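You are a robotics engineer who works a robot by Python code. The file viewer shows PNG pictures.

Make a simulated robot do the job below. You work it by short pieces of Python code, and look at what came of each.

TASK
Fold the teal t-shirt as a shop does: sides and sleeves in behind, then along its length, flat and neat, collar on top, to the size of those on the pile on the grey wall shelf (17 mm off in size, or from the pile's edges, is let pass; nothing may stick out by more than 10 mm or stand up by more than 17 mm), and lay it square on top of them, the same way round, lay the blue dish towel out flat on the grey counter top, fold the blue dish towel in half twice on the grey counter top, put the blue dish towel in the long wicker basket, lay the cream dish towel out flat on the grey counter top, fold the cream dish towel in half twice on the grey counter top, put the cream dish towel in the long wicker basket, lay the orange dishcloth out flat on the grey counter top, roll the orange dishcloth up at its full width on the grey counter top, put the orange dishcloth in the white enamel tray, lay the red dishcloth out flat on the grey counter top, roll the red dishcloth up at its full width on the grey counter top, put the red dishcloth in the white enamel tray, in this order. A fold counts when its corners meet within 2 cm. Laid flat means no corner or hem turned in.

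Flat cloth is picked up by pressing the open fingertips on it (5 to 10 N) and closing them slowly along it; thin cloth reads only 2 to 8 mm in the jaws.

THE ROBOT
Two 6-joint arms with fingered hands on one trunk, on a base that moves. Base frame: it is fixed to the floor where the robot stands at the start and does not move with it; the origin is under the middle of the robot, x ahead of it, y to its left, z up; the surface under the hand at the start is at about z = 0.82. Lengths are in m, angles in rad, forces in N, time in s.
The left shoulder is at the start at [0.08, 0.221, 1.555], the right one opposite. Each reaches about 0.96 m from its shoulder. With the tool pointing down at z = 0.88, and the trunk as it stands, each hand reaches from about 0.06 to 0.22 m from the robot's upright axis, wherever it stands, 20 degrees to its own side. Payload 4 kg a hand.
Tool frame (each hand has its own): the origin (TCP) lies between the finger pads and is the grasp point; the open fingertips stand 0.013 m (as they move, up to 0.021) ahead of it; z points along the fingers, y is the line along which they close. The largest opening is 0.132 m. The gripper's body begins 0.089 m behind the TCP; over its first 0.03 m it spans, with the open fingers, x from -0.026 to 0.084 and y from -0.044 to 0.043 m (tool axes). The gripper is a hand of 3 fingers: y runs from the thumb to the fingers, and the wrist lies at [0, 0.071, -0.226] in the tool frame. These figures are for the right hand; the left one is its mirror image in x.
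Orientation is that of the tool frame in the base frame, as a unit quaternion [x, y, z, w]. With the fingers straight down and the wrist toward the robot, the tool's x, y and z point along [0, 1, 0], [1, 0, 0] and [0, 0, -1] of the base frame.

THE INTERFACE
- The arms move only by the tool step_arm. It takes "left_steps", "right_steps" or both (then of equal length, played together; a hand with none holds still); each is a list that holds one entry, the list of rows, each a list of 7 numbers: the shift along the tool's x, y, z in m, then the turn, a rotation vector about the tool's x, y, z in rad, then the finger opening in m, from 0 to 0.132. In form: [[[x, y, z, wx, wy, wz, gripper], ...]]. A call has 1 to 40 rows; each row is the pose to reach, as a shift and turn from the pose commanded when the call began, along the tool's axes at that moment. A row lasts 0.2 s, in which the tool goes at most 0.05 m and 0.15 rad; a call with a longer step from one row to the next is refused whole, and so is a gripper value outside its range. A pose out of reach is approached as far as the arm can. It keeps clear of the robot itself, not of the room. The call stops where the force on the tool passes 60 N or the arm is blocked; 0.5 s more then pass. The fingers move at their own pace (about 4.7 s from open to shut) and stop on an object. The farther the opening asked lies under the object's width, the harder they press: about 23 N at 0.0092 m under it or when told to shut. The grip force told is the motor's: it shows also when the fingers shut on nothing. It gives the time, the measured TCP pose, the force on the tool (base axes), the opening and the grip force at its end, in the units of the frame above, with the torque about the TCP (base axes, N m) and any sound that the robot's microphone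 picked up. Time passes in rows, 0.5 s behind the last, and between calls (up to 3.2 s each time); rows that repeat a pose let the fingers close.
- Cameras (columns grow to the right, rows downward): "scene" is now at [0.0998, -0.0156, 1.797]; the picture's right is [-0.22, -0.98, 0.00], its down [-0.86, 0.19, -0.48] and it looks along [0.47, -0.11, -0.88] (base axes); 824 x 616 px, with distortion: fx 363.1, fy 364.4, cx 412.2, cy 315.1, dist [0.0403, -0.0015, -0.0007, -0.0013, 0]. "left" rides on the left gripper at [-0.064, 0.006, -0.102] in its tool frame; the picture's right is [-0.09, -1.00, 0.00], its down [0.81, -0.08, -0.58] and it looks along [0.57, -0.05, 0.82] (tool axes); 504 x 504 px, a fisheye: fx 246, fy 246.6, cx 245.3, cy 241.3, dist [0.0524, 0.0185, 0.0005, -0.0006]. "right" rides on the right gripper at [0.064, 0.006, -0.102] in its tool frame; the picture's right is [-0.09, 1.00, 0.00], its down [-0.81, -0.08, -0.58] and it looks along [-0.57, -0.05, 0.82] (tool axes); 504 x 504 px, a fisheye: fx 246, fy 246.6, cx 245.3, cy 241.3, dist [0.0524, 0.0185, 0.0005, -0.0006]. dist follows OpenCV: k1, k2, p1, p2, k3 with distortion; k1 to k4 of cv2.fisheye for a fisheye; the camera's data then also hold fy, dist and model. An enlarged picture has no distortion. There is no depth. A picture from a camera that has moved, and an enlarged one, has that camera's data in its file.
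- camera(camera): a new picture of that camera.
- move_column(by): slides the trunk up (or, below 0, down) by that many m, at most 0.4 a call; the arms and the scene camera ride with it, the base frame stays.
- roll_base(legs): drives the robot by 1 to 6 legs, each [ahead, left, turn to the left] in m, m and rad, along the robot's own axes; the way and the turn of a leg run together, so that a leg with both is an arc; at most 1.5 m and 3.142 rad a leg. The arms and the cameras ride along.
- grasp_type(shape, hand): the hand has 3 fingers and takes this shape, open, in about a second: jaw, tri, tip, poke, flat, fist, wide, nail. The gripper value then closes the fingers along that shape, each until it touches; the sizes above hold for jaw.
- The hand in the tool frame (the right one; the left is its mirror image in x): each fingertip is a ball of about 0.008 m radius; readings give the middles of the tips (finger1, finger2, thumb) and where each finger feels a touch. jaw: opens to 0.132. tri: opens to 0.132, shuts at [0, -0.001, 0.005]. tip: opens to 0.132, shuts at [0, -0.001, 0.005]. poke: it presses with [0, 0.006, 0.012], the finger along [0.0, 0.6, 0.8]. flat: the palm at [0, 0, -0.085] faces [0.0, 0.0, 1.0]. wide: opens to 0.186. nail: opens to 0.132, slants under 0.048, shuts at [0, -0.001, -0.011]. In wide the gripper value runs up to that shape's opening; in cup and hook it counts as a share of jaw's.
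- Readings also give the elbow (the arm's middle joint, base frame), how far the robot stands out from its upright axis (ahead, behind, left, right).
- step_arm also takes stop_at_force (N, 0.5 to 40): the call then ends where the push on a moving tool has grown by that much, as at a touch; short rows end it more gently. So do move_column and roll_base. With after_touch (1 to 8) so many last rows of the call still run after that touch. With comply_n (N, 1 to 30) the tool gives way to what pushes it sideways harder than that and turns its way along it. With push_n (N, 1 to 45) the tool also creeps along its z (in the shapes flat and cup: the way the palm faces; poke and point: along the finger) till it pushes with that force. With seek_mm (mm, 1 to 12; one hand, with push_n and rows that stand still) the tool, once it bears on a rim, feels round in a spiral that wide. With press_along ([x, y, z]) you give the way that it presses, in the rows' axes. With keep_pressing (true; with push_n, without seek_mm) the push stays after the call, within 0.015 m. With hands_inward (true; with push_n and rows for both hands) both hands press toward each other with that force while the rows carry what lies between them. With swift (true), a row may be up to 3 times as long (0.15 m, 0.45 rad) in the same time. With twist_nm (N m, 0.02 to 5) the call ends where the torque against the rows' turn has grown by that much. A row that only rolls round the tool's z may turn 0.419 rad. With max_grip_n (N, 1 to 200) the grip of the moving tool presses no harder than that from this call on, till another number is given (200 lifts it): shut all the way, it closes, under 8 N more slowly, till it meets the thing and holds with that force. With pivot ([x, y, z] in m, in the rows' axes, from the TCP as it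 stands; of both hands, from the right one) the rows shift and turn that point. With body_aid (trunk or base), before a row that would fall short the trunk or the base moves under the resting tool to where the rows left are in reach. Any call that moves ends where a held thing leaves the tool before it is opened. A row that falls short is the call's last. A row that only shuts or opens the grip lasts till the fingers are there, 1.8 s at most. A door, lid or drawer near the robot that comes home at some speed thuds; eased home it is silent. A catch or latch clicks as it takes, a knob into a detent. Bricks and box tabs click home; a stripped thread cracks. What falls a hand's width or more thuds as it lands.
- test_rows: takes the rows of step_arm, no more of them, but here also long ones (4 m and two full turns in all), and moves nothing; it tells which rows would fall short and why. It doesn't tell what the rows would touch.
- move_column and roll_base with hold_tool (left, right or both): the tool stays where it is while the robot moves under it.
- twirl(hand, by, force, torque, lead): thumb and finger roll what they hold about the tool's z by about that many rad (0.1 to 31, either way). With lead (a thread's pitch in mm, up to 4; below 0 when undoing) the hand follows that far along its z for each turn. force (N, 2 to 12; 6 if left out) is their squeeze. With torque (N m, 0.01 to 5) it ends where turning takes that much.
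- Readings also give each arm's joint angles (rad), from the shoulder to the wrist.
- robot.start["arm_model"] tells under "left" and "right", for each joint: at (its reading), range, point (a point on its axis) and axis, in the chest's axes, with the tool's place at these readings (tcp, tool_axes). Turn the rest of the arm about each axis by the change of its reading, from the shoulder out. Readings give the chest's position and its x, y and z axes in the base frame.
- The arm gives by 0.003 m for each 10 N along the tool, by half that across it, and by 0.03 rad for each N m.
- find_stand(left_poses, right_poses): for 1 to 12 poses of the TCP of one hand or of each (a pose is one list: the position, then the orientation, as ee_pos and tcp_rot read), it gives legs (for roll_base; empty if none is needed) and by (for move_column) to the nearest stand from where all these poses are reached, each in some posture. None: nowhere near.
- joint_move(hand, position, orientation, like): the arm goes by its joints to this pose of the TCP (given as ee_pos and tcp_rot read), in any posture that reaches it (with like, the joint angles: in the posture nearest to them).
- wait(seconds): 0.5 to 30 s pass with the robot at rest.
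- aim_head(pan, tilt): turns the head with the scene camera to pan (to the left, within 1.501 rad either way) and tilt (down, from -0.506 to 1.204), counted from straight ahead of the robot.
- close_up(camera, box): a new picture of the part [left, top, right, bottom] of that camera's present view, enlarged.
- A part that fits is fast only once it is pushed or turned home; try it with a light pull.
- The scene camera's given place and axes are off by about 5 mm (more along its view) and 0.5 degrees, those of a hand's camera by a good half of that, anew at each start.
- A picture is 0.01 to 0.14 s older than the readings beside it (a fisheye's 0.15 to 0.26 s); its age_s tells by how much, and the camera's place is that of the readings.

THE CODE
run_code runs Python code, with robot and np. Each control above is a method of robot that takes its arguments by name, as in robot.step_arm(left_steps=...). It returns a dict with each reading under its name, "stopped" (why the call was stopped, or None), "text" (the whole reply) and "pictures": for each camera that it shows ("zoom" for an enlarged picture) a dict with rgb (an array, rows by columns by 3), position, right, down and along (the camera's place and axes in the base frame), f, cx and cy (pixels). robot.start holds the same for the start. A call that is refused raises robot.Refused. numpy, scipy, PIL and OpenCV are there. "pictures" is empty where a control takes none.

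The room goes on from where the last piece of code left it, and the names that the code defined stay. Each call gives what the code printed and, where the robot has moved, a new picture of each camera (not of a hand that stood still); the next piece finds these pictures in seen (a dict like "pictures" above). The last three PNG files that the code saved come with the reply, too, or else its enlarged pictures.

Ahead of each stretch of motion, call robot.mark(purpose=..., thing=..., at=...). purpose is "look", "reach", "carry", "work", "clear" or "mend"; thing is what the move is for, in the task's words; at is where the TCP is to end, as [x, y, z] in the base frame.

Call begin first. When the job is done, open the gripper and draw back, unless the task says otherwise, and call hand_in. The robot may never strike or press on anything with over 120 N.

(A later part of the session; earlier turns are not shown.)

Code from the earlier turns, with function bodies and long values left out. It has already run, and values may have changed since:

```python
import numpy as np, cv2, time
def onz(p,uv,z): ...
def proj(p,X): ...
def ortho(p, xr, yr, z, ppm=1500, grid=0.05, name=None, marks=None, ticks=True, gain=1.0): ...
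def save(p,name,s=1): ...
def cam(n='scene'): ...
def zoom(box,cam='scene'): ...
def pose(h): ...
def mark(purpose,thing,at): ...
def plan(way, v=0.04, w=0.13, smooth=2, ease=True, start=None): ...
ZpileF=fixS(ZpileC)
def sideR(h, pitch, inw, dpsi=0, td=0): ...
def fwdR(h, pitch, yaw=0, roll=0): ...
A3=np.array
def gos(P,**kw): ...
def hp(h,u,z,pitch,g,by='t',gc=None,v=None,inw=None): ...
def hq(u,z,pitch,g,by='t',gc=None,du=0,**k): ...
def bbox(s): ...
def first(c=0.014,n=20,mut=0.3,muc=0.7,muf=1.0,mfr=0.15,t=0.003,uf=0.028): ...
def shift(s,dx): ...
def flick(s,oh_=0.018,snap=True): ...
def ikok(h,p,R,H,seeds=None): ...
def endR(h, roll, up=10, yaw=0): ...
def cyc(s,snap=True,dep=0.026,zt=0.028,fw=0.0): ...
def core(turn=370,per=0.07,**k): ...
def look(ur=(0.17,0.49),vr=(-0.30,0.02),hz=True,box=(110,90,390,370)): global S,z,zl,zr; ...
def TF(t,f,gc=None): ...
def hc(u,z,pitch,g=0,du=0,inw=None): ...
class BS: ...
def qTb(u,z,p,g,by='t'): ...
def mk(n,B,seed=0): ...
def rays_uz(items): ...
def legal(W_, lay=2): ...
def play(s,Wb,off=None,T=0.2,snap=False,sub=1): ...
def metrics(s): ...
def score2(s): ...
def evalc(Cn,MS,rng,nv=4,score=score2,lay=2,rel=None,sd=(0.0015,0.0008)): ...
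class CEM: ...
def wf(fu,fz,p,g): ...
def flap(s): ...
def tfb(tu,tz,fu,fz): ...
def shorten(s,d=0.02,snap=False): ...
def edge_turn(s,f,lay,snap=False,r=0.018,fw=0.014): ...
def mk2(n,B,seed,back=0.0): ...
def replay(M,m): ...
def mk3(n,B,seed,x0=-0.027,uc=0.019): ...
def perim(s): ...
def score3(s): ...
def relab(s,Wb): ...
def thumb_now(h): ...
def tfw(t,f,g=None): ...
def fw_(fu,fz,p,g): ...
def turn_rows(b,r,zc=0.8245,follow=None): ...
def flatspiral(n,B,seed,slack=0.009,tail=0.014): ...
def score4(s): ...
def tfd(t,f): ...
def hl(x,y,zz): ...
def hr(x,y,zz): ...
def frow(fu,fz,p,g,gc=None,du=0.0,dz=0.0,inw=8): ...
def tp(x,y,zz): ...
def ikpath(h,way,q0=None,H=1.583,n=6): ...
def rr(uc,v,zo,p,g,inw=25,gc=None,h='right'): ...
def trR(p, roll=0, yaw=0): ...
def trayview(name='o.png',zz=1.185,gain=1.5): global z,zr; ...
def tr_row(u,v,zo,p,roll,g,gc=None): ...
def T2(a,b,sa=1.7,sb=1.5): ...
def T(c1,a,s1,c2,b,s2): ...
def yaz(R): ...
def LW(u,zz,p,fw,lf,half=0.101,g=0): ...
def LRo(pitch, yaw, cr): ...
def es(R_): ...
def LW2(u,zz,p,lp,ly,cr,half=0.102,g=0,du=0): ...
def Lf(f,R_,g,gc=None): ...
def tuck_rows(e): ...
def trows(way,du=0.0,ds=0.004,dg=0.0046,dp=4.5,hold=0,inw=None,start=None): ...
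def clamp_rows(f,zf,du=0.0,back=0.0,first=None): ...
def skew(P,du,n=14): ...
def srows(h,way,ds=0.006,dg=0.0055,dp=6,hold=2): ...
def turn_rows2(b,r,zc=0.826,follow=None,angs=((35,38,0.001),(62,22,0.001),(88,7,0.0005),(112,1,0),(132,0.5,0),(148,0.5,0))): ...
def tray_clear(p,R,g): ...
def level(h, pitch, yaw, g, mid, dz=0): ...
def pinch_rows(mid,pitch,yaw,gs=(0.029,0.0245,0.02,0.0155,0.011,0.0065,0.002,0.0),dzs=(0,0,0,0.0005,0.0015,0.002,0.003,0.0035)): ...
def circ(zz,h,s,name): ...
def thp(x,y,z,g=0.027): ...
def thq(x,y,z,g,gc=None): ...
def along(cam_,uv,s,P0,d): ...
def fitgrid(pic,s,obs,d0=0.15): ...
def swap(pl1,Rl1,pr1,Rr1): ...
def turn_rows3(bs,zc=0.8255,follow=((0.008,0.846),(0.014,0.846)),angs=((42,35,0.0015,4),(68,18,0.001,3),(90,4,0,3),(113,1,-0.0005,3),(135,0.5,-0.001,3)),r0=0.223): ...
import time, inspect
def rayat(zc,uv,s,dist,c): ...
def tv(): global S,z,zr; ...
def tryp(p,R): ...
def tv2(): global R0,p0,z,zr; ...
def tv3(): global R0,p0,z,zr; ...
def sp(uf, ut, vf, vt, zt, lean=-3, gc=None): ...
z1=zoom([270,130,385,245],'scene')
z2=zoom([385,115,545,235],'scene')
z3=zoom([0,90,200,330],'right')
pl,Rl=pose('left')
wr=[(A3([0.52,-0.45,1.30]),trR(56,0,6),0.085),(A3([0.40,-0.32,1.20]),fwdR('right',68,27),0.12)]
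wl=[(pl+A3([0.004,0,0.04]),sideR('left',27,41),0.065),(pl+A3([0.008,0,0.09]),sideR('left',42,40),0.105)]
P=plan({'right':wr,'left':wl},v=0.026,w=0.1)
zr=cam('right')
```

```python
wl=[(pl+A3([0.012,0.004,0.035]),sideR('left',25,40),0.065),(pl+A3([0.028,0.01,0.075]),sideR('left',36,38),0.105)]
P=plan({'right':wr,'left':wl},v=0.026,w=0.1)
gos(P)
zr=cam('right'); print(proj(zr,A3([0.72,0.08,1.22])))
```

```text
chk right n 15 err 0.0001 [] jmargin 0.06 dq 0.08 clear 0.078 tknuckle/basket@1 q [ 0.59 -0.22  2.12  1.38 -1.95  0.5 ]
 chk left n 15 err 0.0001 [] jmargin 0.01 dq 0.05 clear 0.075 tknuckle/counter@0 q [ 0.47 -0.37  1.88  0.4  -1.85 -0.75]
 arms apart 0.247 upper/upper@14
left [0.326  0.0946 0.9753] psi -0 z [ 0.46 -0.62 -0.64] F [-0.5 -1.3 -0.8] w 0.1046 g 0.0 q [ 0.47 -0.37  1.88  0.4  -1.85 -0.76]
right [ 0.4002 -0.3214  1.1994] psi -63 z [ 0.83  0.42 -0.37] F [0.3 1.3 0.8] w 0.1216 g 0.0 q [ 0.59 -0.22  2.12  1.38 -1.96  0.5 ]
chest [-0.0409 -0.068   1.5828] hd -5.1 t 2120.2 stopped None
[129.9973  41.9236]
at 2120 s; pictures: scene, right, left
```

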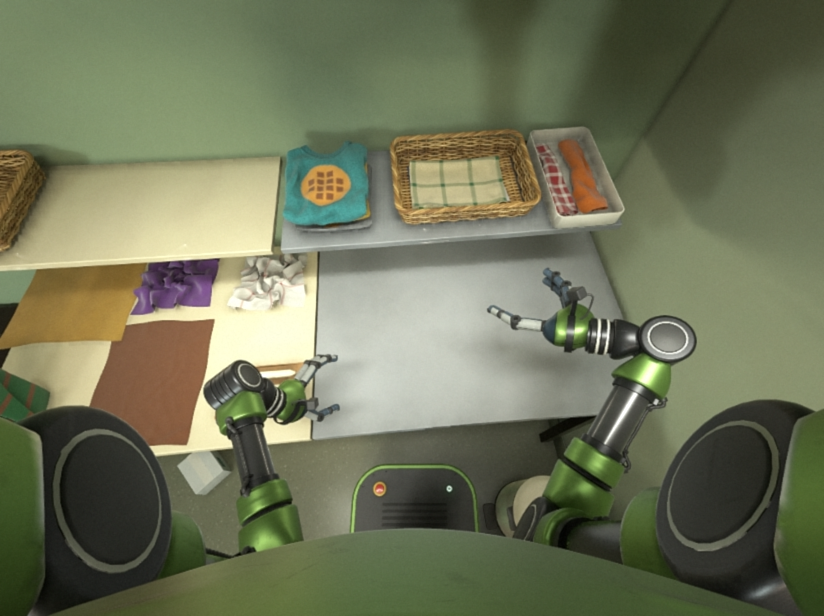

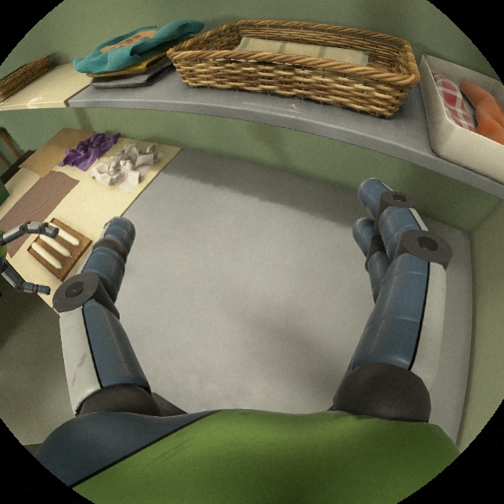

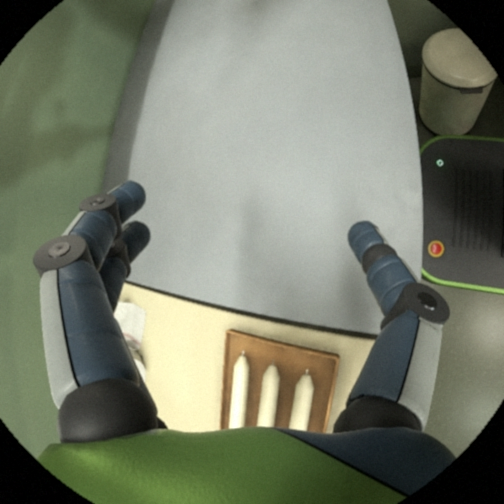

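```python
zr=zoom([65,5,215,105],'right'); save(np.clip(zr['rgb'].astype(float)*1.4,0,255).astype(np.uint8),'h.png',2.2)
z1=zoom([270,130,385,245],'scene'); save(np.clip(z1['rgb'].astype(float)*1.2,0,255).astype(np.uint8),'a.png',1.2)
print(zr['rgb'].shape,z1['rgb'].shape,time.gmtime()[3:5])
```

```text
(504, 504, 3) (613, 824, 3) (1, 23)
at 2120 s; pictures: h.png, a.png
```

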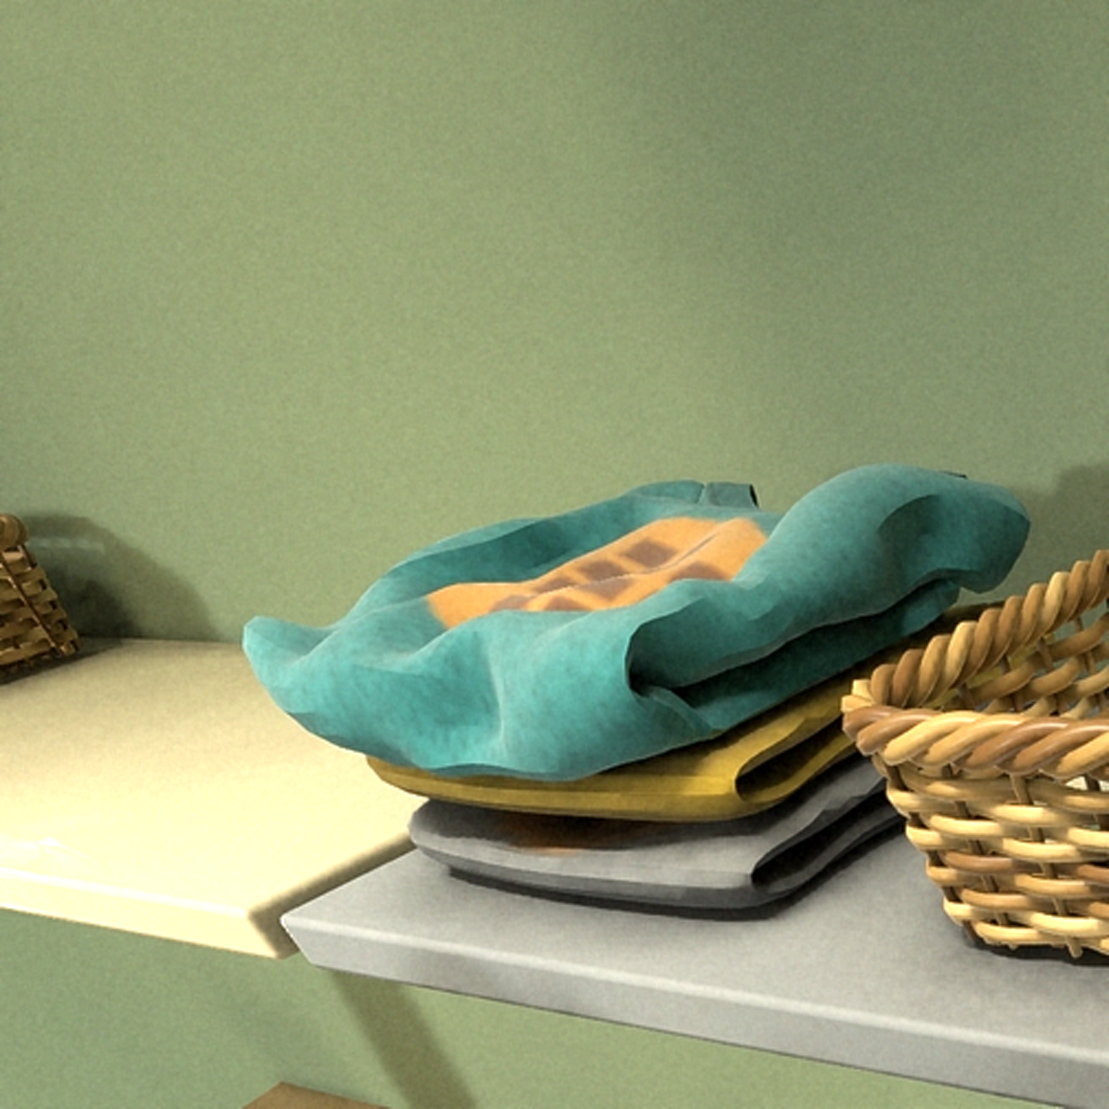

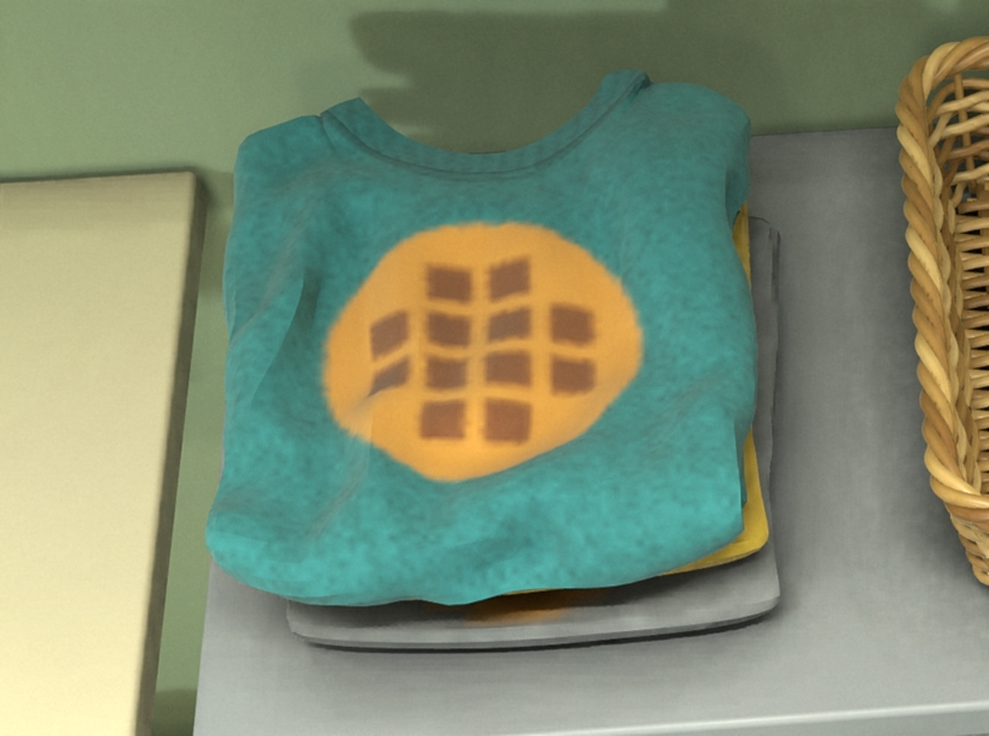

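```python
pts={'greyFR':((752,880),(778,600)),'greyFL':((410,835),(288,628)),'yelFR':((735,785),(767,540)),
'tealFR':((628,670),(743,520)),'tealFL':((243,635),(206,540)),'collarL':((752,487),(360,98)),'collarR':((965,475),(643,70)),'shoulderR':((1030,520),(750,115)),
'collarLbase':((703,485),(320,117))}
for k,(a_,b_) in pts.items():
    print(k,end=' '); T(zr,a_,2.2,z1,b_,1.2)
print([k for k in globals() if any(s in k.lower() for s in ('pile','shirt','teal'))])
```

```text
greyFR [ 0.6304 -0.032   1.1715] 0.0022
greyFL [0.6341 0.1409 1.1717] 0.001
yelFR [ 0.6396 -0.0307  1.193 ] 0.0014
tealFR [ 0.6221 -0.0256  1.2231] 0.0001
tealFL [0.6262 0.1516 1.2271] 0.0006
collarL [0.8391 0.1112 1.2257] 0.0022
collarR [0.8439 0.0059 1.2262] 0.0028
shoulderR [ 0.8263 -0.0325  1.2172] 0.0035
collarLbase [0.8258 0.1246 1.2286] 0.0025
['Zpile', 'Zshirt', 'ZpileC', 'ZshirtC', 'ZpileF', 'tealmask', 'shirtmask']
at 2120 s; pictures: none, as the robot has not moved
```

```python
for k,(a_,b_) in {'sq top L':((640,548),(448,283)),'sq bottom R':((560,603),(507,420)),'print L':((425,600),(325,385)),'print far':((690,519),(470,223))}.items():
    print(k,end=' '); T(zr,a_,2.2,z1,b_,1.2)
for uv in ((450,603),(330,603),(600,590),(680,568)): print('front',[np.round(onz(z1,A3(uv)/1.2,zz)[:2],3).tolist() for zz in (1.20,1.21)])
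for uv in ((222,290),(240,140),(226,420)): print('left',[np.round(onz(z1,A3(uv)/1.2,zz)[:2],3).tolist() for zz in (1.215,1.23)])
for uv in ((757,390),(750,130)): print('right',[np.round(onz(z1,A3(uv)/1.2,zz)[:2],3).tolist() for zz in (1.21,1.22)])
for nm in ('Zpile','ZpileC','ZpileF'):
    d=globals()[nm]; print(nm,type(d), (np.round(d['position'],3),d['rgb'].shape) if isinstance(d,dict) else '')
ortho(ZpileF,(0.58,0.88),(-0.08,0.20),1.197,ppm=2600,name='p.png')
ortho(z1,(0.58,0.88),(-0.08,0.20),1.218,ppm=2600,name='t.png')
```

```text
sq top L [0.7362 0.0756 1.227 ] 0.0029
sq bottom R [0.6734 0.0533 1.2253] 0.0008
print L [0.677  0.1174 1.2286] 0.0152
print far [0.7585 0.0684 1.2308] 0.006
front [[0.616, 0.077], [0.607, 0.075]]
front [[0.619, 0.118], [0.61, 0.115]]
front [[0.617, 0.026], [0.608, 0.024]]
front [[0.624, -0.001], [0.615, -0.003]]
left [[0.757, 0.159], [0.739, 0.153]]
left [[0.836, 0.158], [0.817, 0.152]]
left [[0.692, 0.153], [0.676, 0.148]]
right [[0.695, -0.031], [0.684, -0.032]]
right [[0.83, -0.033], [0.818, -0.034]]
Zpile <class 'dict'> (array([ 0.1  , -0.016,  1.797]), (613, 824, 3))
ZpileC <class 'dict'> (array([ 0.091, -0.044,  1.797]), (613, 824, 3))
ZpileF <class 'dict'> (array([ 0.091, -0.044,  1.797]), (613, 824, 3))
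at 2120 s; pictures: p.png, t.png
```

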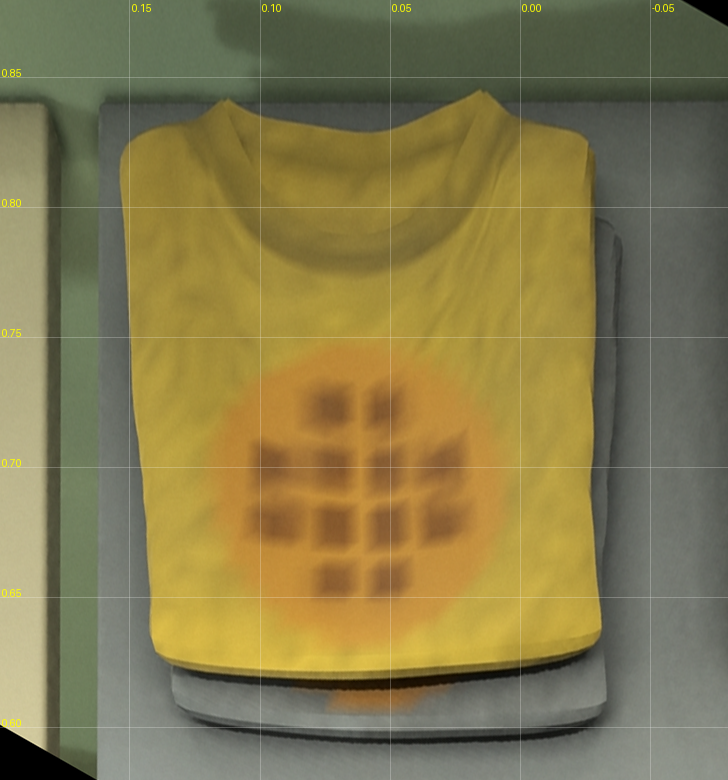

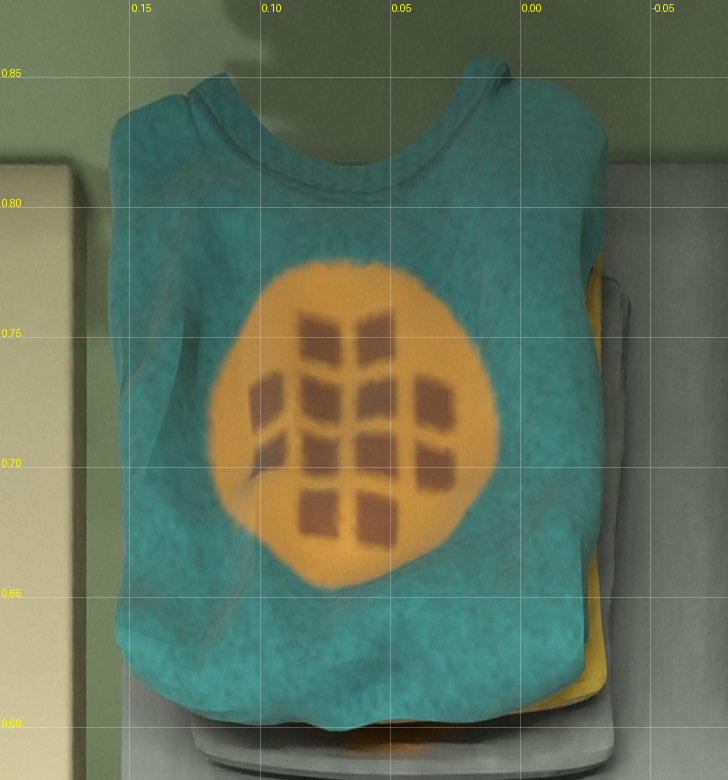

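```python
def ray_z(uv,Vs):
    a=A3(onz(zr,A3(uv)/2.2,1.25)); b=A3(onz(zr,A3(uv)/2.2,1.20))
    return [np.round(a+(b-a)*(V_-a[1])/(b[1]-a[1]),3).tolist() for V_ in Vs]
print('right hump',ray_z((880,464),(-0.015,0.0,0.015)))
print('left ridge',ray_z((470,530),(0.125,0.135,0.145)))
print('left far',ray_z((660,482),(0.12,0.135,0.15)))
print('right mid',ray_z((690,579),(-0.01,0.0,0.01)))
print('front',ray_z((500,612),(0.03,0.05,0.07)))
```

```text
right hump [[0.767, -0.015, 1.239], [0.786, 0.0, 1.237], [0.805, 0.015, 1.235]]
left ridge [[0.709, 0.125, 1.236], [0.716, 0.135, 1.235], [0.724, 0.145, 1.234]]
left far [[0.798, 0.12, 1.233], [0.813, 0.135, 1.231], [0.827, 0.15, 1.229]]
right mid [[0.672, -0.01, 1.231], [0.681, 0.0, 1.229], [0.691, 0.01, 1.228]]
front [[0.633, 0.03, 1.232], [0.648, 0.05, 1.229], [0.663, 0.07, 1.225]]
at 2120 s; pictures: none, as the robot has not moved
```

Request:
hand_in()

```text
Handed in.
```

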